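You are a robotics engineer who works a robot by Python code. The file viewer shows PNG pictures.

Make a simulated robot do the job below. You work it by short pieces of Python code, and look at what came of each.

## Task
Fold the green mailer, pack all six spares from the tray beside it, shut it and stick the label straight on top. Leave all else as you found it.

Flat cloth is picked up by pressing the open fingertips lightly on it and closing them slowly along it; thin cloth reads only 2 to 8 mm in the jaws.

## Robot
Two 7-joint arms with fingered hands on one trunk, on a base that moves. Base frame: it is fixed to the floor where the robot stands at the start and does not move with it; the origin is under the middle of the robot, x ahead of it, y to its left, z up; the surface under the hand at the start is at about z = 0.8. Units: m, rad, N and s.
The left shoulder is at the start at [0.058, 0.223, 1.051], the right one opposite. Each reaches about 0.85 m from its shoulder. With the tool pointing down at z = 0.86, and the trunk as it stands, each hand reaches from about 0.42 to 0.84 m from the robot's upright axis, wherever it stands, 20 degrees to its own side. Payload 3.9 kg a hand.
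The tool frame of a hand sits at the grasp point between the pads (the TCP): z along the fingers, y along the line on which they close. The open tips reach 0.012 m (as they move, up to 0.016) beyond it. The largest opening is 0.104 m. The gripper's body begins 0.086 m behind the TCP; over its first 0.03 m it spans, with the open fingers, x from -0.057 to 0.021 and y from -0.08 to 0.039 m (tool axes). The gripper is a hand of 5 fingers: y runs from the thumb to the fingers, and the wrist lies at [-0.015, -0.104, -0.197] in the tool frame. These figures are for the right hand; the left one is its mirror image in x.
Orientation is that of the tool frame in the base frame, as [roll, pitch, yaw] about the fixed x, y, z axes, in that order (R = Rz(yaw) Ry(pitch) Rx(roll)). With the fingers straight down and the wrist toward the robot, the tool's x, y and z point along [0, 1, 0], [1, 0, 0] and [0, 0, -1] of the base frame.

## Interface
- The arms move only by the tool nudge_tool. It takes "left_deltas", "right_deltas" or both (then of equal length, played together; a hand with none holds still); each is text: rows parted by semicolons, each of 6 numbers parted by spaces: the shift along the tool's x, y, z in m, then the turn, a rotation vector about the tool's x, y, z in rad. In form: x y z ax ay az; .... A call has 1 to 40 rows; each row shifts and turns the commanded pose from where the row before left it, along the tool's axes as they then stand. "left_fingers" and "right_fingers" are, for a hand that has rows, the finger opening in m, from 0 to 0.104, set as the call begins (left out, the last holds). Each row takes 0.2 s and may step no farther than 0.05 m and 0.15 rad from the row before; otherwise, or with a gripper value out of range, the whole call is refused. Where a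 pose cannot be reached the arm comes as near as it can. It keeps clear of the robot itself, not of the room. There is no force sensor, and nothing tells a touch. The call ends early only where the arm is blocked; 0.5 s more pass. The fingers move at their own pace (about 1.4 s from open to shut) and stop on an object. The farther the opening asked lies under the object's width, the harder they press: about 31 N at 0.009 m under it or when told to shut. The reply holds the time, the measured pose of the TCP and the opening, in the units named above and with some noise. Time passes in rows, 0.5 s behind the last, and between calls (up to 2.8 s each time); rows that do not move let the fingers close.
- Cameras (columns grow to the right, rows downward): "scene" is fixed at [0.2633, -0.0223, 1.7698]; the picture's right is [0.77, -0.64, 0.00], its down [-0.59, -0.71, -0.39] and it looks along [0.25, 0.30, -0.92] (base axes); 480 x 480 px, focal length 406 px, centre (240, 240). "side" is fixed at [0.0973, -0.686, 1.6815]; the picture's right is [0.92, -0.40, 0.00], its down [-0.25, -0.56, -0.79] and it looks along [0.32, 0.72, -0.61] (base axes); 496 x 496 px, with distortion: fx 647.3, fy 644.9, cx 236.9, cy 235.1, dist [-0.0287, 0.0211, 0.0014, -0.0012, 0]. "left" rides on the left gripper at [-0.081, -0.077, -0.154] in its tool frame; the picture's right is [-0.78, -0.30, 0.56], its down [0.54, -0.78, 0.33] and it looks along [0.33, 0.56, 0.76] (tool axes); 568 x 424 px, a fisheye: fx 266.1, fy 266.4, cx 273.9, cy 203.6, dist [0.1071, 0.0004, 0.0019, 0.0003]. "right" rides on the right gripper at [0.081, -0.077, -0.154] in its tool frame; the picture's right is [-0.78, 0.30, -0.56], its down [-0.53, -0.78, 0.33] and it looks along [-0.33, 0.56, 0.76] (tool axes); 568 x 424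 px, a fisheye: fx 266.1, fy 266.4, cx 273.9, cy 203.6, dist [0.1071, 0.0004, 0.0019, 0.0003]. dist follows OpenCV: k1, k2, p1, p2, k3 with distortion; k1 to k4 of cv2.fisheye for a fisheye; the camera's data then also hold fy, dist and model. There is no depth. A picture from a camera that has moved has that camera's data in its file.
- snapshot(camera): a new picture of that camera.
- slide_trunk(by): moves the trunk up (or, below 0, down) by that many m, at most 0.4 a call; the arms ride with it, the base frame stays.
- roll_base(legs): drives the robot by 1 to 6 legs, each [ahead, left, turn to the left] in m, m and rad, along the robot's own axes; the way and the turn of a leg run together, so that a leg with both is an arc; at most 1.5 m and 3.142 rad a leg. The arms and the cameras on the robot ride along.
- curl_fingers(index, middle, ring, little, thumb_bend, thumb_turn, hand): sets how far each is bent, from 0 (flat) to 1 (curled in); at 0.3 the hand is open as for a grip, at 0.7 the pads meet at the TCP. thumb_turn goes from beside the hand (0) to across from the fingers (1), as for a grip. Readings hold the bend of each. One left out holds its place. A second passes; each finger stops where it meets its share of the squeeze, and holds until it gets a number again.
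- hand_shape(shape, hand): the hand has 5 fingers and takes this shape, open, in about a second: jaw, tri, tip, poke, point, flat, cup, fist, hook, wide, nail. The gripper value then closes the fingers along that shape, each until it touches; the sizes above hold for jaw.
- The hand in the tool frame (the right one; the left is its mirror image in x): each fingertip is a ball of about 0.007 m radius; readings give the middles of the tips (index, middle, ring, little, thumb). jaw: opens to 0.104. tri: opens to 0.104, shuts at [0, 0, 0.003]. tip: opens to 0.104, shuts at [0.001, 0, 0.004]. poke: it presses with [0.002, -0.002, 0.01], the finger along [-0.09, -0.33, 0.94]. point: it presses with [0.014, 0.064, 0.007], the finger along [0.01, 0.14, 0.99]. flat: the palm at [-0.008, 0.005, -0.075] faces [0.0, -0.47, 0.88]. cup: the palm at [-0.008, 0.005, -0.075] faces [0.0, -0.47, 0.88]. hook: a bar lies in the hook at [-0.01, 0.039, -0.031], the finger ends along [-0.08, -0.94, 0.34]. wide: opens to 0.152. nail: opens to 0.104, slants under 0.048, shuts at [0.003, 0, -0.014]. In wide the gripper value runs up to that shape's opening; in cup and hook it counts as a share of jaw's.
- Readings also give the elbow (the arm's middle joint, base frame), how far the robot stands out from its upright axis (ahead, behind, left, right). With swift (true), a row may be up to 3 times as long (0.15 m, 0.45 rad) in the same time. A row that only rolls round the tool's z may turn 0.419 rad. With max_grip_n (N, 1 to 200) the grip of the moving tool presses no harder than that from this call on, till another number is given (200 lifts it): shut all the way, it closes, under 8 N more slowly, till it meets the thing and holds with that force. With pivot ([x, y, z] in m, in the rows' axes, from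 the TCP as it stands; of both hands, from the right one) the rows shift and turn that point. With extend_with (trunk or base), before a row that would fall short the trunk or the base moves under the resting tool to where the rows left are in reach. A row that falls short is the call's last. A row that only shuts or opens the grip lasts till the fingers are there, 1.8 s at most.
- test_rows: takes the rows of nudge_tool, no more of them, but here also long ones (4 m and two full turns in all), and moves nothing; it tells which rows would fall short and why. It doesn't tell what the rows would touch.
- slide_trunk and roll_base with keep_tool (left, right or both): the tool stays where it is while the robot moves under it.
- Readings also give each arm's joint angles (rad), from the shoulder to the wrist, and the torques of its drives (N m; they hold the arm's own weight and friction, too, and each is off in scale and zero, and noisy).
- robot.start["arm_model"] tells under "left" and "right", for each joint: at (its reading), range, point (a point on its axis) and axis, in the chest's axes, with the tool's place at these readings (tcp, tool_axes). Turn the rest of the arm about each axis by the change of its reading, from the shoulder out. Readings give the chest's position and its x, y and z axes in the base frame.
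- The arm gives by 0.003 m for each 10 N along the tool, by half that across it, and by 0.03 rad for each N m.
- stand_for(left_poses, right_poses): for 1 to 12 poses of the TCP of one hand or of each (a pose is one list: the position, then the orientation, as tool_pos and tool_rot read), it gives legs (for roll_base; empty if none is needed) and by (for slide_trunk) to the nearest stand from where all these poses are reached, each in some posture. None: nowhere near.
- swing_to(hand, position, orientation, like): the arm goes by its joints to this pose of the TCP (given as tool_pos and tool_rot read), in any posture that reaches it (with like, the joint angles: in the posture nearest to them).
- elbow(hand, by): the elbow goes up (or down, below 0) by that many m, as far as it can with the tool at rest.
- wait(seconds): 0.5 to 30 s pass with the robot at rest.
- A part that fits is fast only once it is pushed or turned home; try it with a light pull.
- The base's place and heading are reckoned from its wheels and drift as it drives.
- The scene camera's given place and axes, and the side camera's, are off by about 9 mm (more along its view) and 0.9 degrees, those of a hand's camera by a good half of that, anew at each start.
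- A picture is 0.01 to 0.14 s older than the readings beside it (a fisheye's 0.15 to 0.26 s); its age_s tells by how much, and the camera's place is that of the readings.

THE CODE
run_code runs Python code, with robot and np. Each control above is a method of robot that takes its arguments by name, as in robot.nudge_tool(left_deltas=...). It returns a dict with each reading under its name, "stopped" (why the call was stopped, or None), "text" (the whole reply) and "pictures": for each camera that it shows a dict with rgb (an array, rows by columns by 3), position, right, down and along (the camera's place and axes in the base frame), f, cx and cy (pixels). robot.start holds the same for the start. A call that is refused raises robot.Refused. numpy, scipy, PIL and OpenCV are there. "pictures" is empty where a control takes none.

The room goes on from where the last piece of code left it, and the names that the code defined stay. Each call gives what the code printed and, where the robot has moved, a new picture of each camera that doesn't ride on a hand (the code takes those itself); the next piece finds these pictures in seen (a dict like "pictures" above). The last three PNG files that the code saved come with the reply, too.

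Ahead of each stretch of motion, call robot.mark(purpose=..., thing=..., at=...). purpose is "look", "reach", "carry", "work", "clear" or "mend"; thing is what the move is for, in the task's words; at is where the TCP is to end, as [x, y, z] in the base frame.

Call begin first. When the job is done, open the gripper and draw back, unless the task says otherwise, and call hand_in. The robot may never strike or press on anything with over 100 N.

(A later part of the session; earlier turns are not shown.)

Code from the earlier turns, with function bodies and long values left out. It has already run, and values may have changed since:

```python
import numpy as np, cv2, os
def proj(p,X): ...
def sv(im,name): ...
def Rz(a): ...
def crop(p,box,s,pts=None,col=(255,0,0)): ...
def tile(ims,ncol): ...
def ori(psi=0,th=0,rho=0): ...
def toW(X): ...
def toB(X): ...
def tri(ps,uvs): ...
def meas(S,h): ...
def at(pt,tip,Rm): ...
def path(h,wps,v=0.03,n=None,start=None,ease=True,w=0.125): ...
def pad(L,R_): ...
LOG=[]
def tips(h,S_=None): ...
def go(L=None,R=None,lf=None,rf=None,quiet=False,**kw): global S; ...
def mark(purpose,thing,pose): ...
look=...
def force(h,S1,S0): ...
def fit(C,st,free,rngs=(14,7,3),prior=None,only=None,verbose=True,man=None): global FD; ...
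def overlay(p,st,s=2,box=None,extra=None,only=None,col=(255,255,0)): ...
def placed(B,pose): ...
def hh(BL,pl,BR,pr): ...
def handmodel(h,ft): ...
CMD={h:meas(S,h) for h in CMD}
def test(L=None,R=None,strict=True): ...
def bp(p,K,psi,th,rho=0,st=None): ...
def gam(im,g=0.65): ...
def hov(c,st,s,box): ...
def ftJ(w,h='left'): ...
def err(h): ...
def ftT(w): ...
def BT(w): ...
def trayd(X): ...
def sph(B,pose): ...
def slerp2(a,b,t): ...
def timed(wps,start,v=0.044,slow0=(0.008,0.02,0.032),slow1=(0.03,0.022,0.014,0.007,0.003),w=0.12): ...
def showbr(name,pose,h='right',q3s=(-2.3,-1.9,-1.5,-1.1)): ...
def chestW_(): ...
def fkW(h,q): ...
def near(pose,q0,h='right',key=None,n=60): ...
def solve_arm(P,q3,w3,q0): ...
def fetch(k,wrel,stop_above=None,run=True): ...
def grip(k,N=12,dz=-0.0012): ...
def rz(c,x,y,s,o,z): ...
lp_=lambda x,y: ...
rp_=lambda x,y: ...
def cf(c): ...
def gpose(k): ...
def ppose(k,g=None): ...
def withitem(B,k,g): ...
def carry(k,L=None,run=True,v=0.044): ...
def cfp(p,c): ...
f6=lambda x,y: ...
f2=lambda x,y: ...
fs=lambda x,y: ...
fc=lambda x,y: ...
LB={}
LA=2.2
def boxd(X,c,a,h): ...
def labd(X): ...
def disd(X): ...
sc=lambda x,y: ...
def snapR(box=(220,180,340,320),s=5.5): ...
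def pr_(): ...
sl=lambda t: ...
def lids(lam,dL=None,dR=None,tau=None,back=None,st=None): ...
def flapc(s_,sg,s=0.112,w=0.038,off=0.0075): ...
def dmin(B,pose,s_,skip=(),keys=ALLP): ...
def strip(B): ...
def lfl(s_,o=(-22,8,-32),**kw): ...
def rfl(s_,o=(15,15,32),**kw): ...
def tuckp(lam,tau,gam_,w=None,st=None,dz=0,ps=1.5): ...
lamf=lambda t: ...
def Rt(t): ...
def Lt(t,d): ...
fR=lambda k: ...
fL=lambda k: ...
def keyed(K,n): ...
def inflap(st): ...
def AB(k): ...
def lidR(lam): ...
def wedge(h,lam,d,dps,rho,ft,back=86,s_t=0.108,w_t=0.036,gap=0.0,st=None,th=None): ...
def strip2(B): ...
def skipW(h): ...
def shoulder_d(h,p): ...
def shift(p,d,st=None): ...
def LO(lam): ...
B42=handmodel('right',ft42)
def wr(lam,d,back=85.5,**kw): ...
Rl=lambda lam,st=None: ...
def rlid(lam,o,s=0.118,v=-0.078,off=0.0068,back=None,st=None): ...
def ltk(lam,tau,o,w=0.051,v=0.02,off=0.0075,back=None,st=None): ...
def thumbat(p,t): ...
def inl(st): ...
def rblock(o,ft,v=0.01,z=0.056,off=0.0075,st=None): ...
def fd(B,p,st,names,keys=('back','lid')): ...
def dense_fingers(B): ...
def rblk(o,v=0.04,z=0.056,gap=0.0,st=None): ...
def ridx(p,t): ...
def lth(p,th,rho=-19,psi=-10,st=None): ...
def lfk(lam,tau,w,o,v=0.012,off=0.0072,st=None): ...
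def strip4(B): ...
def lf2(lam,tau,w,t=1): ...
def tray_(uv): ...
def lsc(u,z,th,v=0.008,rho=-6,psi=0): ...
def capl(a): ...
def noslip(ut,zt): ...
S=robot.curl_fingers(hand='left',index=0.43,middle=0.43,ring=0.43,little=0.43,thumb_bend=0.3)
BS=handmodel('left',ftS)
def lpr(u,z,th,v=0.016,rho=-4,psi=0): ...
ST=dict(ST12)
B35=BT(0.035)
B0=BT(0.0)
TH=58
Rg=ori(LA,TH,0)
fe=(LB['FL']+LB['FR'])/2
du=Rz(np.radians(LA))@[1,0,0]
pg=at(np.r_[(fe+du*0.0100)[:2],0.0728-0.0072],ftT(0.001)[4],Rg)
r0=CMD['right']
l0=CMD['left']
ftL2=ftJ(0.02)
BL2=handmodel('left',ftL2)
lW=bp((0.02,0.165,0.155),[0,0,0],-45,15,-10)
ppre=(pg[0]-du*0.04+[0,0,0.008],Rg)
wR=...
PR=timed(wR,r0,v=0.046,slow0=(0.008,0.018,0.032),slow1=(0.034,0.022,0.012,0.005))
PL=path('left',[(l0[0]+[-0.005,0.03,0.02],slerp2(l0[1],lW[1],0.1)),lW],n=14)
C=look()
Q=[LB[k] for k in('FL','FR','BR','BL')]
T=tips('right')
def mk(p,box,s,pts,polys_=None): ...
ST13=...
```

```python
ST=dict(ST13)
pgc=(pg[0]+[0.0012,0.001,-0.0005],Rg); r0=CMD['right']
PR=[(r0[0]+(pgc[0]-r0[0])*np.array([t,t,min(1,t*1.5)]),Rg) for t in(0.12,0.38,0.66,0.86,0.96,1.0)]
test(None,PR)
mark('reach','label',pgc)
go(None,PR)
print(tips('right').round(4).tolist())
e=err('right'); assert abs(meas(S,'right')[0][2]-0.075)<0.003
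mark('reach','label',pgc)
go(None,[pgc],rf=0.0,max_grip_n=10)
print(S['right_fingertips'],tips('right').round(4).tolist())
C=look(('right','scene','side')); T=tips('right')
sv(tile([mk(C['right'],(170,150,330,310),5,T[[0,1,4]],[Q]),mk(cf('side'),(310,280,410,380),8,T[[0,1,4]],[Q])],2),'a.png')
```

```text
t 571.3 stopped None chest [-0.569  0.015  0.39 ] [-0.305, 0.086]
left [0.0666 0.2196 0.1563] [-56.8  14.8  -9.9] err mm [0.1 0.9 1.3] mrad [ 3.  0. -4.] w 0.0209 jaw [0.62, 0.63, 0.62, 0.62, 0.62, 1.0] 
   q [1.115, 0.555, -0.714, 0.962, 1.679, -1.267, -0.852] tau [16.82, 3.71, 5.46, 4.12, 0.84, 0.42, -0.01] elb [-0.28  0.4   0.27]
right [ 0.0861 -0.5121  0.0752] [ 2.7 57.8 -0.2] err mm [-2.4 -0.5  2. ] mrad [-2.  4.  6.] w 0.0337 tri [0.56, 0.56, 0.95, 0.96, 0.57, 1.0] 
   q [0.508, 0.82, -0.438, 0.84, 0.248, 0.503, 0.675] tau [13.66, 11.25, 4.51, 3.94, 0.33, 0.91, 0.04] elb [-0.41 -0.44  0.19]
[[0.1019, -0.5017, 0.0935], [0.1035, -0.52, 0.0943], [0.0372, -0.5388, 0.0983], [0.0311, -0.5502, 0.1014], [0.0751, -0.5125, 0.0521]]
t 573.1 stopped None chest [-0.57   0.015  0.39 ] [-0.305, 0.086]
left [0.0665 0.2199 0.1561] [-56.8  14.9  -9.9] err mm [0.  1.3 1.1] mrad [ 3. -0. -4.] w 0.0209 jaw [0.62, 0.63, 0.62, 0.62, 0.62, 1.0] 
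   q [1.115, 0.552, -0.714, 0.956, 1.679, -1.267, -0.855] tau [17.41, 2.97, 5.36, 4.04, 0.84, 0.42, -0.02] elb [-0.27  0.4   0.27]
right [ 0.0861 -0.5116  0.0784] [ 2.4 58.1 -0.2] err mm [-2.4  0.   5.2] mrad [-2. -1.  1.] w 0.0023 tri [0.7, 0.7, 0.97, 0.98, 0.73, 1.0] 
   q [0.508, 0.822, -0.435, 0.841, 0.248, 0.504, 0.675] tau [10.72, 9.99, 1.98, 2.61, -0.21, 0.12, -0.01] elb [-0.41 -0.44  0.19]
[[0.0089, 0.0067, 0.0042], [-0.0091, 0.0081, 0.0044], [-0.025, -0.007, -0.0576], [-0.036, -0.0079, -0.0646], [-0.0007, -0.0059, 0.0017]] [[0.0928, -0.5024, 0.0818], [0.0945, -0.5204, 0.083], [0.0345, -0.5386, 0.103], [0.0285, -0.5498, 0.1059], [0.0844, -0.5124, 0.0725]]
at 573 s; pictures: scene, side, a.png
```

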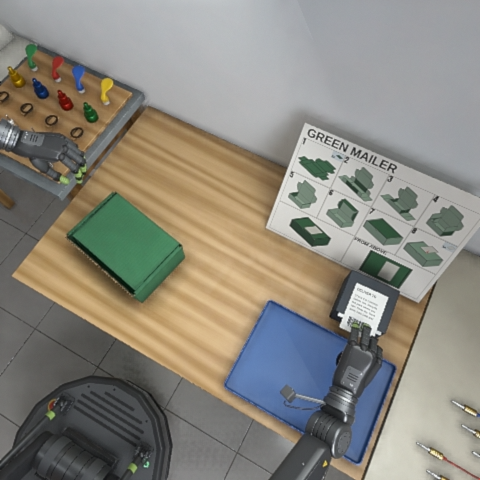

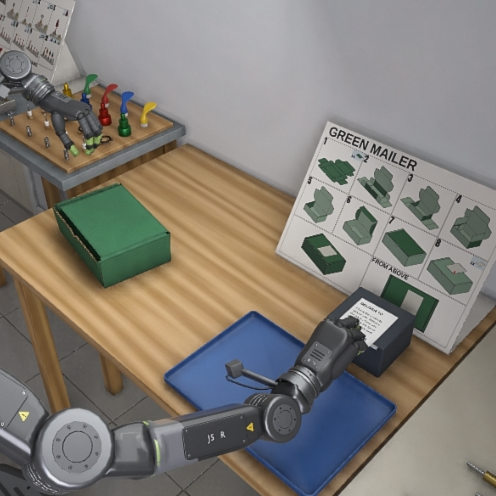

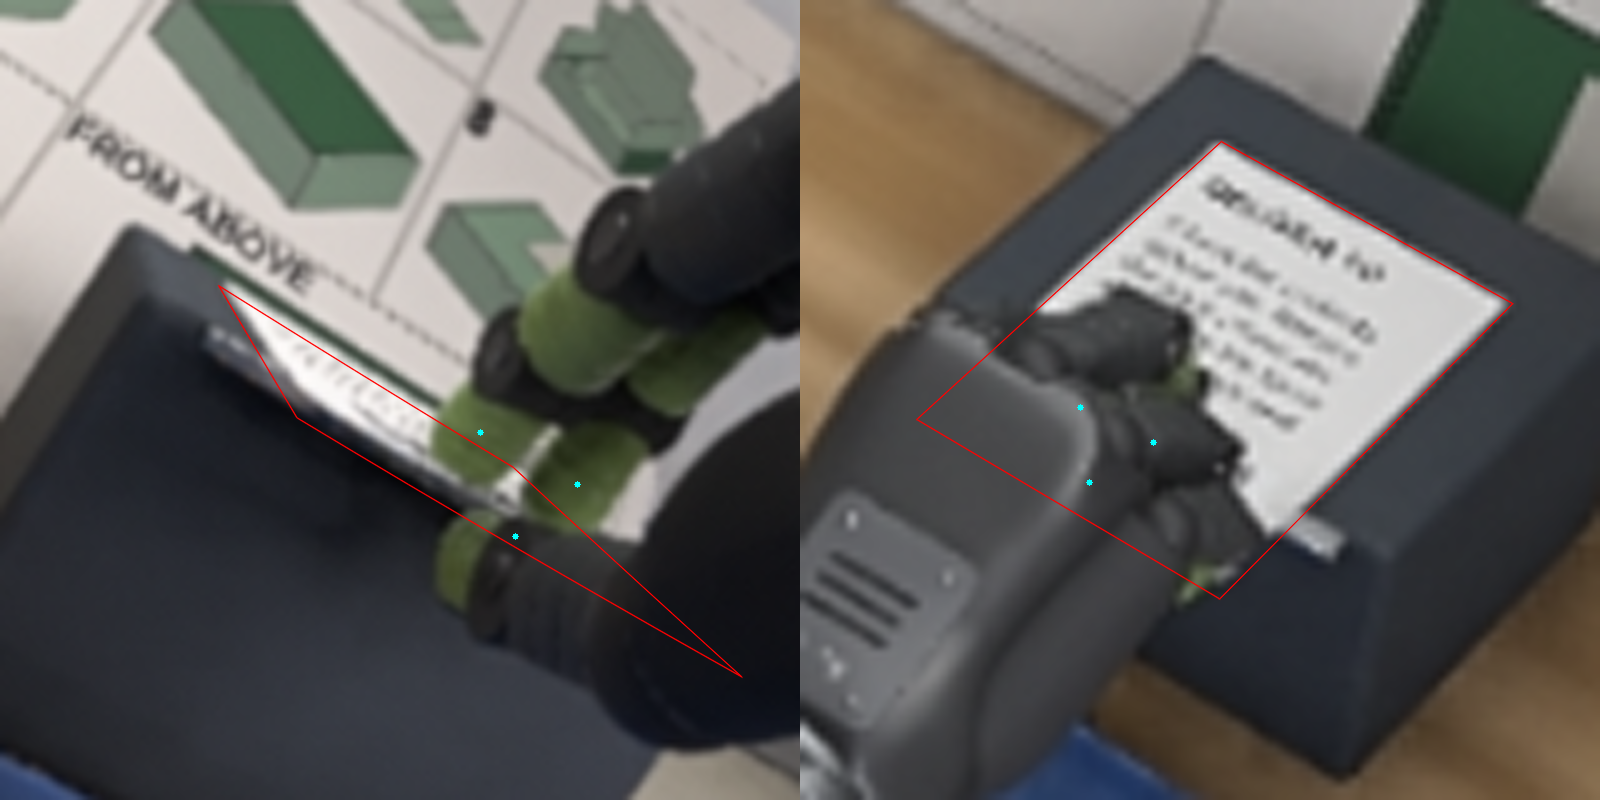

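```python
Sg=S; r0=CMD['right']
PR=[(r0[0]+du*(0.17*max(h-0.005,0))+[0,0,h],Rg) for h in(0.004,0.009,0.015,0.022,0.029,0.035,0.038)]
test(None,PR)
mark('work','label',PR[-1])
go(None,PR)
print(S['right_fingertips'],force('right',S,LOG[-3]))
C=look(('right','scene','side')); T=tips('right')
sv(tile([mk(C['right'],(150,150,350,350),4,T[[0,1,4]],[Q]),mk(cf('side'),(310,270,420,380),7,T[[0,1,4]],[Q])],2),'a.png')
```

```text
t 574.8 stopped None chest [-0.569  0.015  0.39 ] [-0.305, 0.086]
left [0.0665 0.2197 0.1562] [-56.8  14.8  -9.9] err mm [0.  1.  1.2] mrad [ 3.  0. -4.] w 0.0209 jaw [0.62, 0.63, 0.62, 0.62, 0.62, 1.0] 
   q [1.115, 0.555, -0.714, 0.96, 1.679, -1.267, -0.852] tau [17.39, 3.01, 5.46, 4.12, 0.83, 0.46, 0.02] elb [-0.27  0.4   0.27]
right [ 0.0935 -0.5124  0.1133] [ 2.6 57.9 -0.3] err mm [-0.6 -0.9  2.1] mrad [-3.  2.  3.] w 0.0005 tri [0.7, 0.71, 1.0, 1.0, 0.69, 1.0] 
   q [0.508, 0.883, -0.433, 0.962, 0.26, 0.398, 0.707] tau [14.34, 10.94, 4.66, 4.21, 0.21, 0.88, 0.11] elb [-0.41 -0.45  0.21]
[[0.0083, 0.0048, 0.004], [-0.0085, 0.0045, 0.0028], [-0.025, -0.0048, -0.0667], [-0.037, -0.006, -0.0708], [-0.0007, -0.0059, 0.0017]] [ 2.5  0.1 -0.2]
at 575 s; pictures: scene, side, a.png
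```

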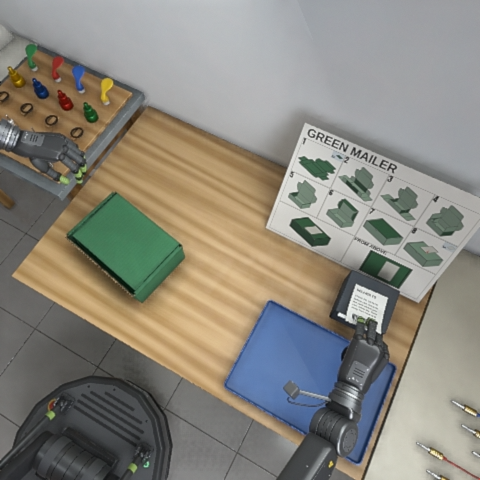

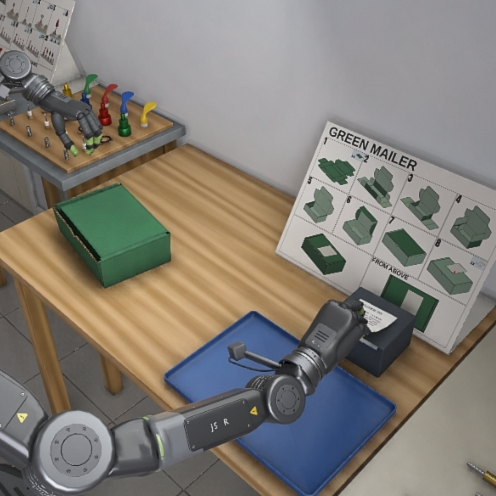

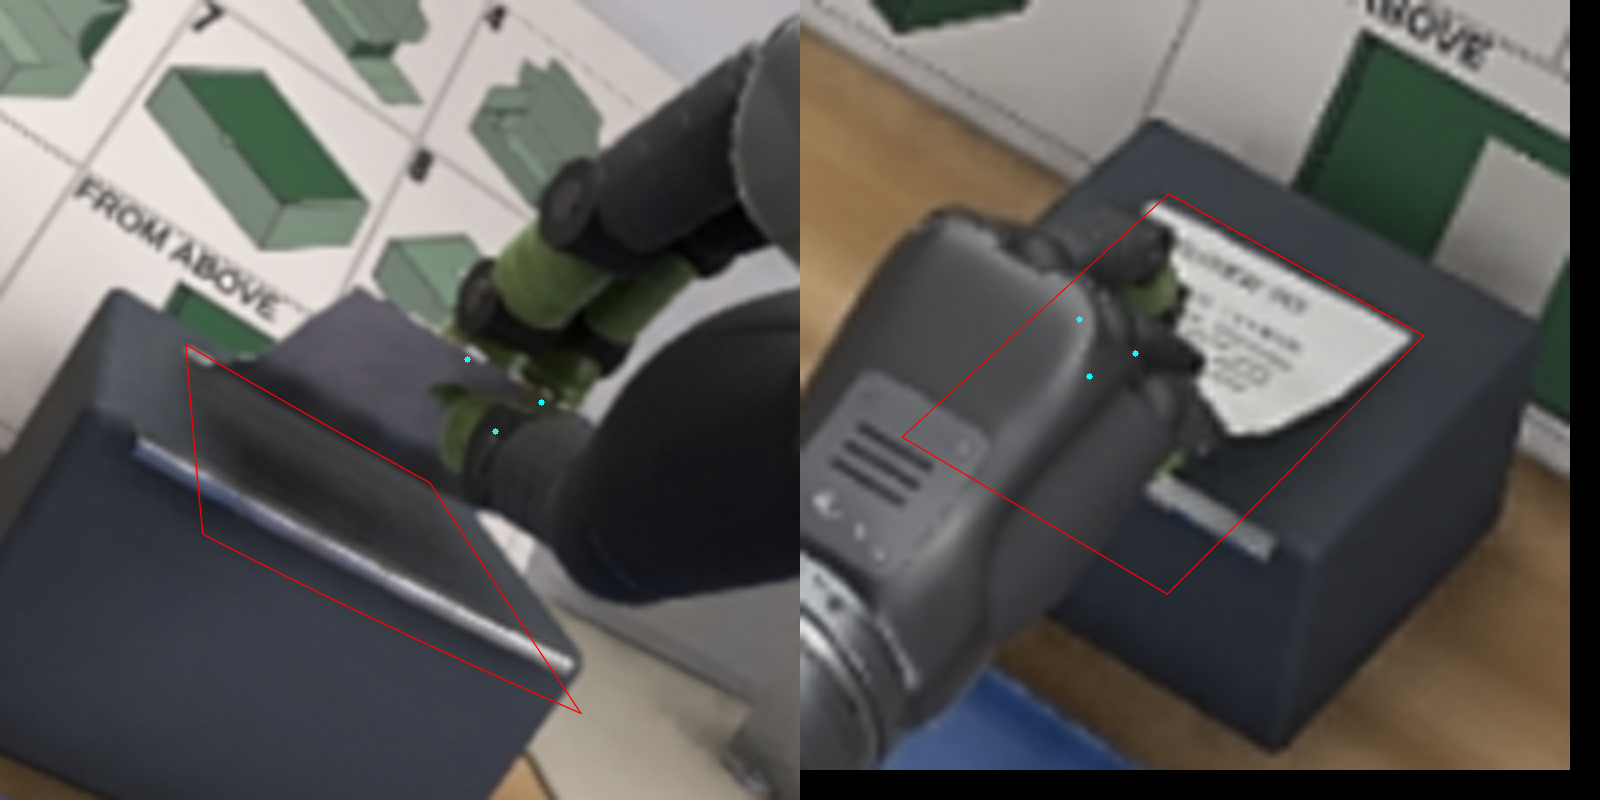

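```python
r0=CMD['right']
wR=[(r0[0]+[0.004,0,0.03],Rg),(r0[0]+[-0.002,0.01,0.062],Rg),(r0[0]+[-0.02,0.06,0.082],ori(1,59,0))]
PR=timed(wR,r0,v=0.022,slow0=(0.005,0.011),slow1=(0.016,0.01,0.004))
test(None,PR)
mark('carry','label',PR[-1])
go(None,PR)
print(S['right_fingertips'])
C=look(); T=tips('right')
sv(tile([mk(C['right'],(130,130,400,400),3.2,T[[0,1,4]]),mk(cf('side'),(260,220,400,360),6,T[[0,1,4]])],2),'a.png')
sv(tile([mk(cf('scene'),(300,240,420,360),7,T[[0,1,4]]),crop(C['left'],(300,0,450,120),7)],2),'b.png')
```

```text
t 577.0 stopped None chest [-0.569  0.015  0.39 ] [-0.305, 0.086]
left [0.0666 0.2197 0.1563] [-56.8  14.8  -9.9] err mm [0.1 1.  1.3] mrad [ 3.  0. -4.] w 0.0209 jaw [0.62, 0.63, 0.62, 0.62, 0.62, 1.0] 
   q [1.115, 0.553, -0.714, 0.96, 1.679, -1.267, -0.853] tau [17.06, 3.13, 5.31, 4.17, 0.84, 0.45, 0.0] elb [-0.27  0.4   0.27]
right [ 0.0735 -0.4514  0.194 ] [ 1.2 58.6 -0.1] err mm [-0.6  0.   0.8] mrad [-1.  7.  2.] w 0.0 tri [0.71, 0.71, 1.0, 1.0, 0.69, 1.0] 
   q [0.298, 0.89, -0.143, 1.466, 0.272, 0.007, 0.625] tau [11.74, 11.94, 5.48, 4.54, 0.0, 0.98, 0.15] elb [-0.45 -0.46  0.2 ]
[[0.0082, 0.003, 0.0031], [-0.0085, 0.0045, 0.0028], [-0.0255, -0.0045, -0.0648], [-0.037, -0.006, -0.0708], [-0.0007, -0.0059, 0.0017]]
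at 577 s; pictures: scene, side, a.png
```

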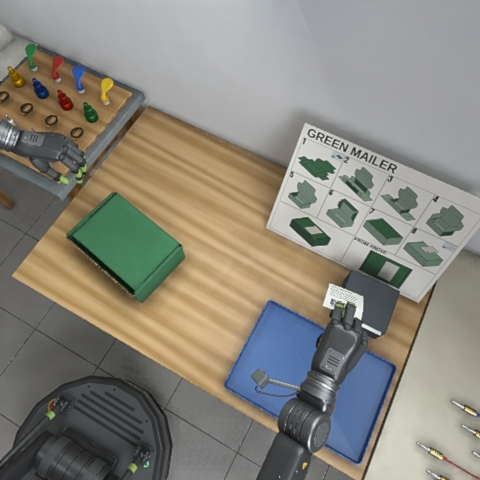

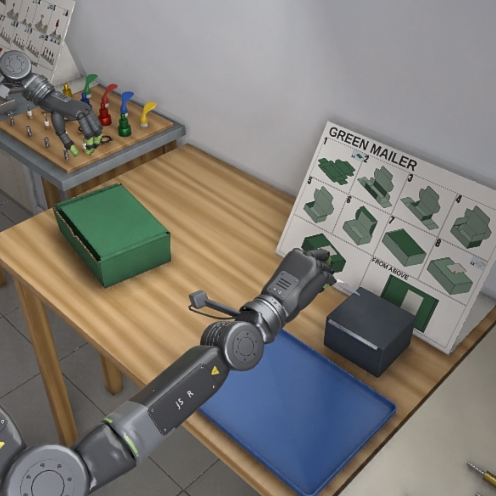

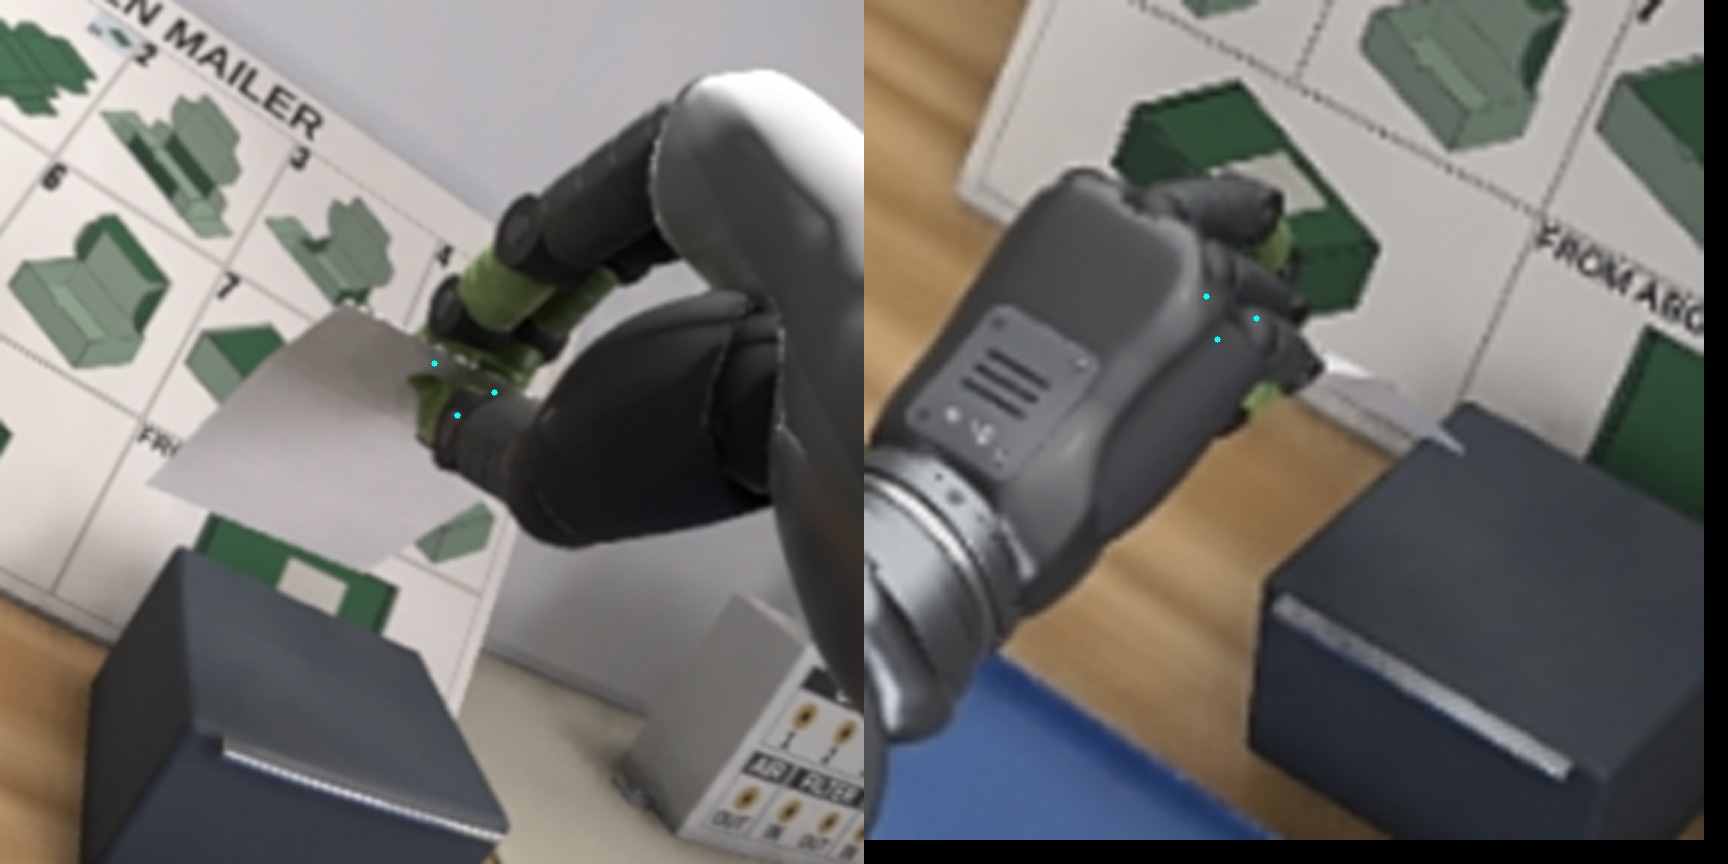

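```python
sv(tile([crop(C['scene'],(310,270,380,330),13),crop(C['right'],(165,215,300,320),7)],2),'a.png')
sv(crop(C['side'],(315,265,375,305),16),'b.png')
```

```text
at 577 s; pictures: a.png, b.png
```

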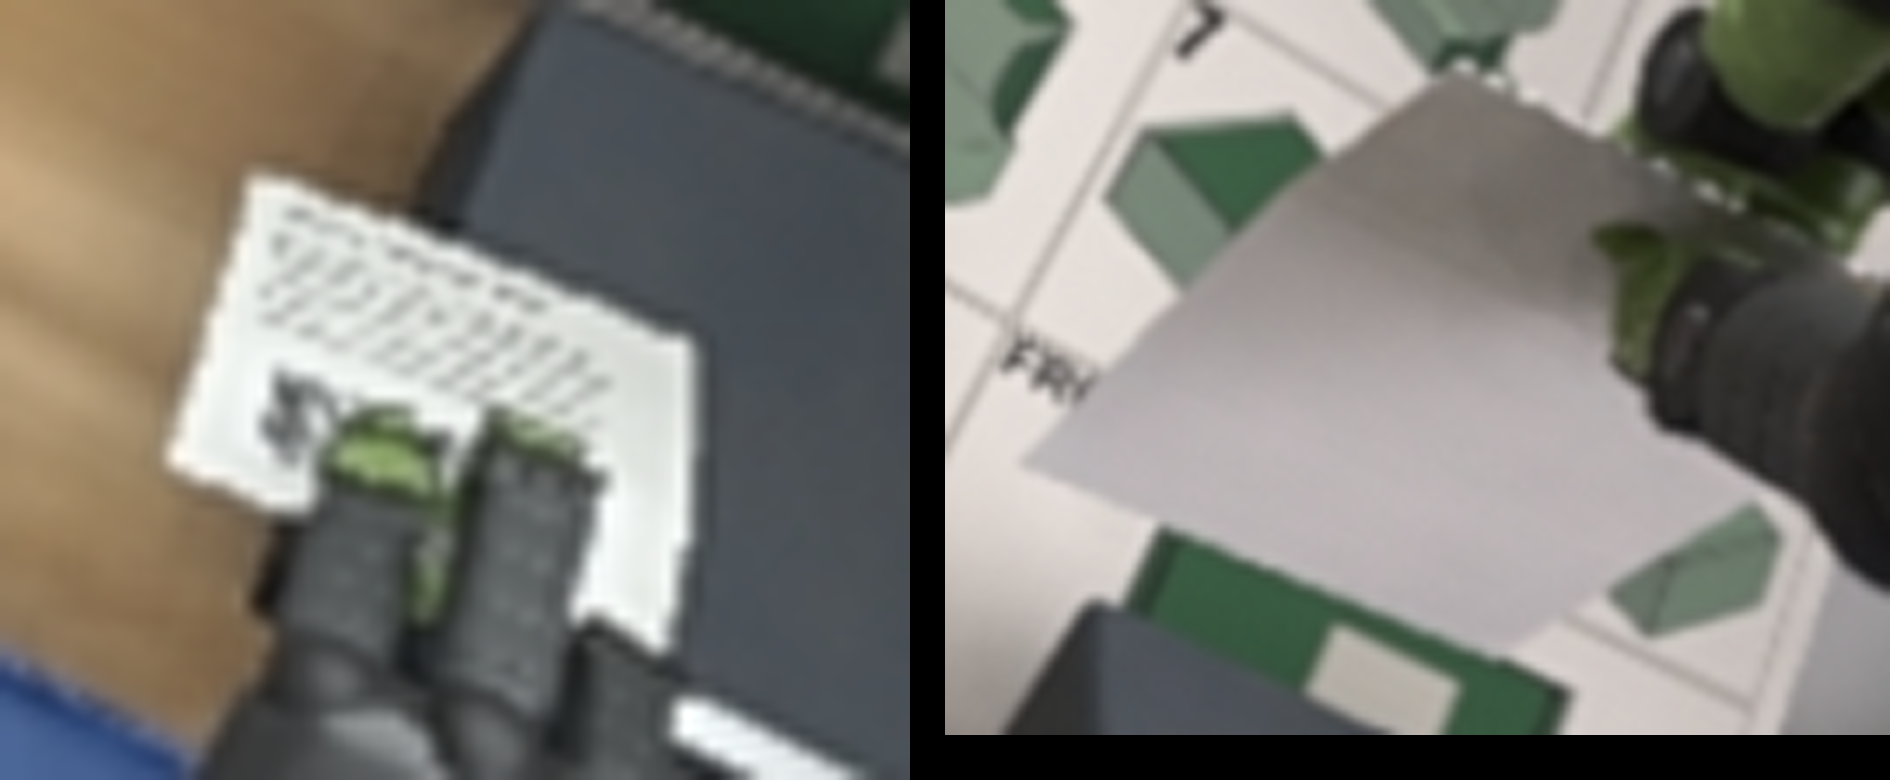

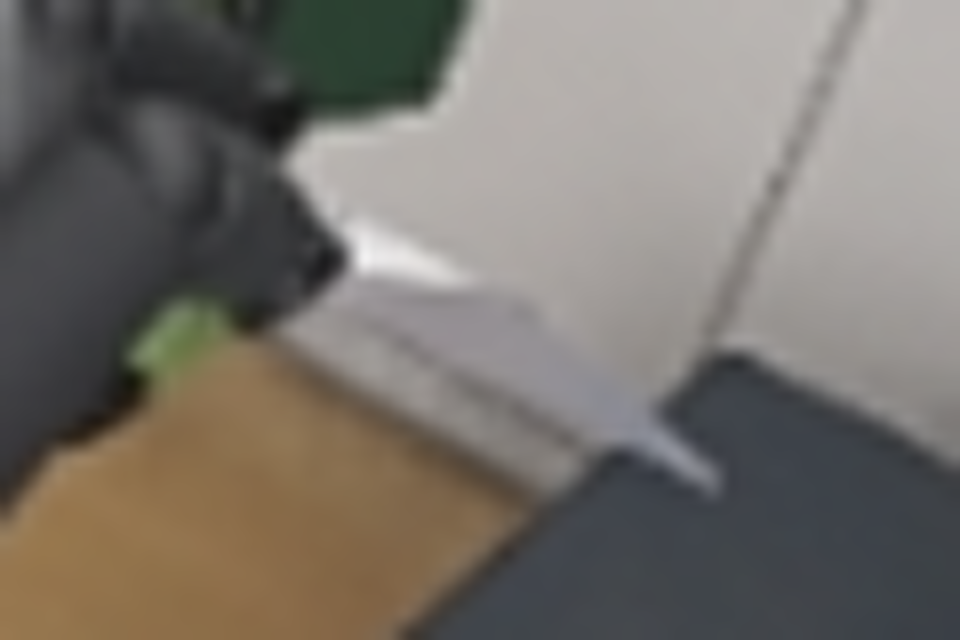

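```python
def px(x,y,box,s,dx=0): return np.array([[box[0]+(x-dx)/s-0.5,box[1]+y/s-0.5]])
sc=lambda x,y: px(x,y,(310,270),13); rc=lambda x,y: px(x,y,(165,215),7,945); sd=lambda x,y: px(x,y,(315,265),16)
P0,R0=meas(S,'right'); LH={}
for n,ps,uv in [('BL',[cf('scene'),C['right']],[sc(250,170),rc(1022,462)]),('BR',[cf('scene'),C['right'],cf('side')],[sc(697,338),rc(1500,660),sd(722,497)]),('FL',[cf('scene'),C['right']],[sc(163,460),rc(1460,68)])]:
    X,e=tri(ps,uv); X=toW(X)[0]; LH[n]=(X-P0)@R0; print(n,X.round(4),e,'rel TCP',(X-P0).round(4),'tool',LH[n].round(4))
print(np.linalg.norm(LH['BL']-LH['BR']),np.linalg.norm(LH['BL']-LH['FL']))
```

```text
BL [ 0.1421 -0.4129  0.1156] [0.7, 0.7] rel TCP [ 0.0687  0.0385 -0.0784] tool [ 0.0372 -0.0308  0.1001]
BR [ 0.1489 -0.4897  0.1188] [1.6, 1.0, 1.5] rel TCP [ 0.0754 -0.0383 -0.0752] tool [-0.0397 -0.0253  0.1029]
FL [ 0.0638 -0.4149  0.1969] [0.6, 0.6] rel TCP [-0.0097  0.0365  0.0029] tool [ 0.0367 -0.0021 -0.0092]
0.0771732349301443 0.11293765064260534
at 577 s; pictures: none, as the robot has not moved
```

```python
def rlay(u,z,v=0.0015,th=58,dpsi=0,st=None): return bp((u,v,z),[0,0,0],dpsi,th,0,st=st)
ph=rlay(-0.0095,0.172); r0=CMD['right']
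wR=[(np.array([0.035,-0.2,0.205]),ori(-6,58.5,0)),(ph[0]+[0.002,-0.06,0.018],ori(-11,58,0)),ph]
PR=timed(wR,r0,v=0.042,slow0=(0.008,0.018,0.03),slow1=(0.032,0.022,0.014,0.008,0.003))
lay=[rlay(0.0625-np.sqrt(0.103**2-h*h),0.0725+h) for h in(0.077,0.06,0.04,0.016)]
test(None,PR+lay)
print(dmin(B0,lay[-1],ST),hh(BL2,CMD['left'],B0,ph),hh(BL2,CMD['left'],B0,lay[-1]))
mark('carry','label',PR[-1])
go(None,PR)
print(S['right_fingertips'])
C=look(); T=tips('right'); P0,R0=meas(S,'right')
Qh=[R0@LH[k]+P0 for k in('FL','BL','BR')]
sv(tile([gam(overlay(C['left'],ST,3.2,(240,20,520,330),extra=[Qh],only=('lid',)),0.8),gam(overlay(C['right'],ST,3.2,(60,130,360,424),extra=[Qh],only=('lid',)),0.8)],2),'a.png')
sv(tile([overlay(C['scene'],ST,6,(55,180,195,315),extra=[Qh],only=('lid',)),overlay(C['side'],ST,6,(40,150,190,295),extra=[Qh],only=('lid',))],2),'b.png')
```

```text
(-0.002, 'thumb', 'lid') (0.118, 'index', 'index') (0.138, 'index', 'index')
t 581.7 stopped None chest [-0.57   0.017  0.389] [-0.305, 0.086]
left [0.0664 0.2227 0.1551] [-56.8  14.9  -9.9] err mm [-0.1  4.   0.1] mrad [ 3. -0. -4.] w 0.0209 jaw [0.62, 0.63, 0.62, 0.62, 0.62, 1.0] 
   q [1.115, 0.555, -0.714, 0.967, 1.679, -1.267, -0.848] tau [17.1, 2.99, 5.43, 4.14, 0.83, 0.45, 0.0] elb [-0.27  0.41  0.27]
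right [0.0048 0.0646 0.1741] [-11.4  57.7  -0.4] err mm [-0.1  0.4  2.1] mrad [-3.  6. -1.] w 0.0 tri [0.71, 0.71, 1.0, 1.0, 0.69, 1.0] 
   q [0.621, -0.04, -1.086, 1.559, -1.079, -1.37, 1.295] tau [14.1, -5.03, 2.25, 5.79, -1.14, 0.46, 0.06] elb [-0.34 -0.17  0.12]
[[0.0082, 0.003, 0.0031], [-0.0085, 0.0045, 0.0028], [-0.0255, -0.0045, -0.0648], [-0.037, -0.006, -0.0708], [-0.0007, -0.0059, 0.0017]]
at 582 s; pictures: scene, side, a.png, b.png
```

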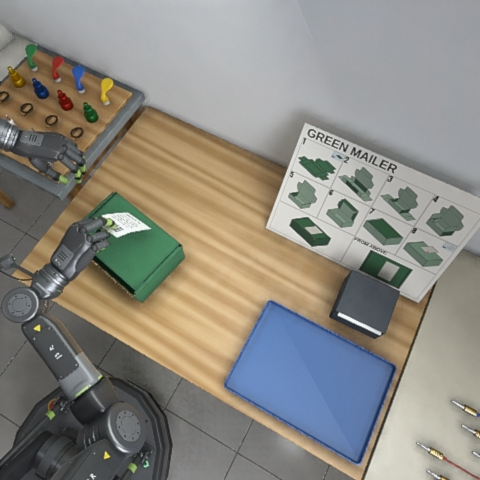

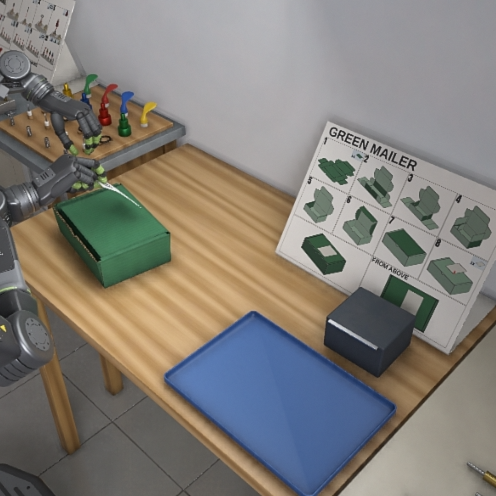

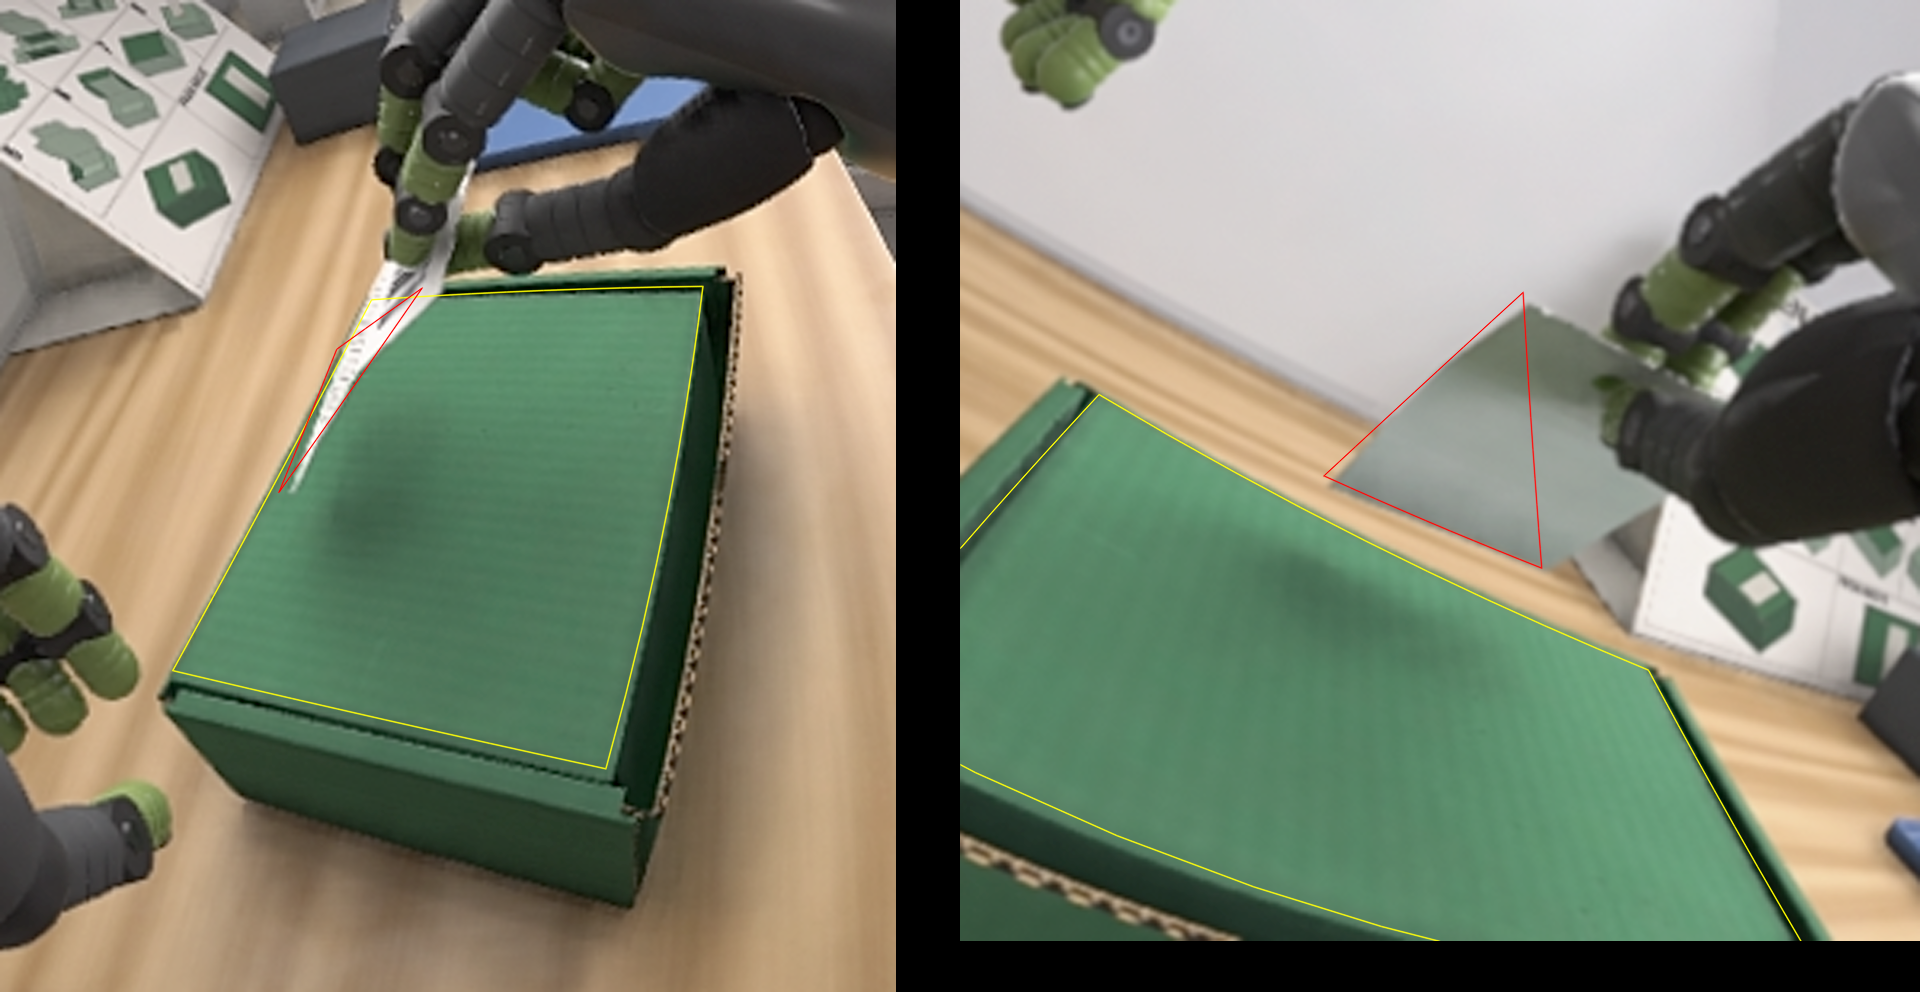

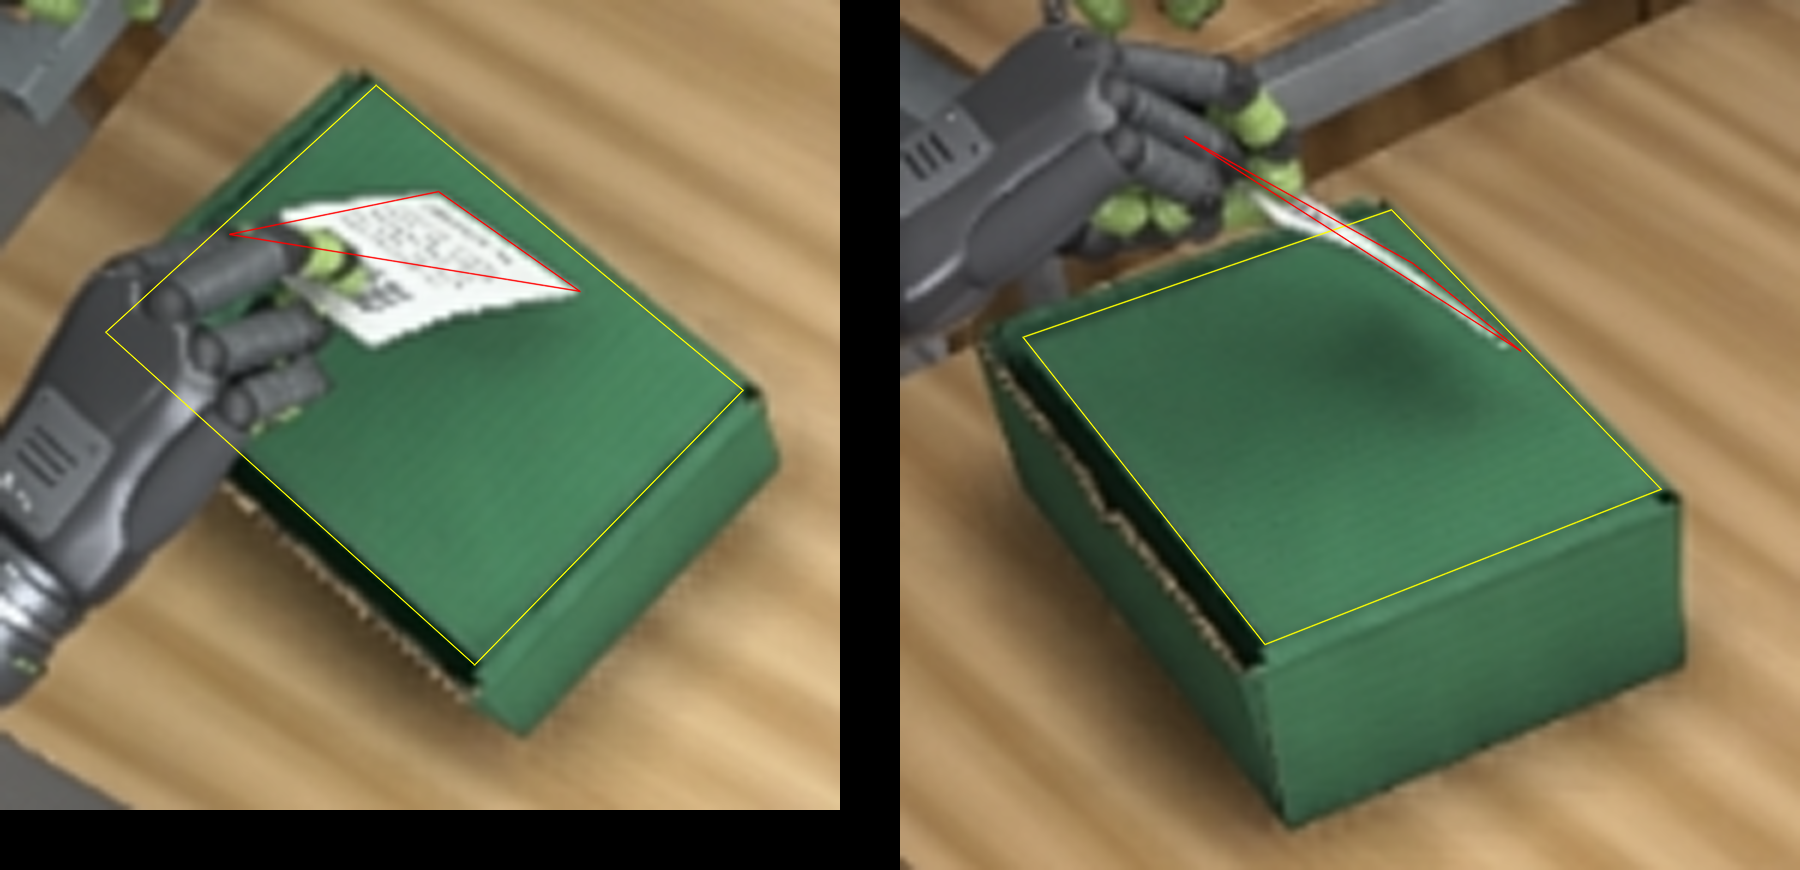

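```python
sv(tile([gam(crop(C['left'],(315,55,405,185),7),0.85),gam(crop(C['right'],(165,215,290,320),8),0.8)],2),'a.png')
sv(tile([crop(C['scene'],(92,200,162,248),14),crop(C['side'],(90,172,150,215),14)],2),'b.png')
```

```text
at 582 s; pictures: a.png, b.png
```

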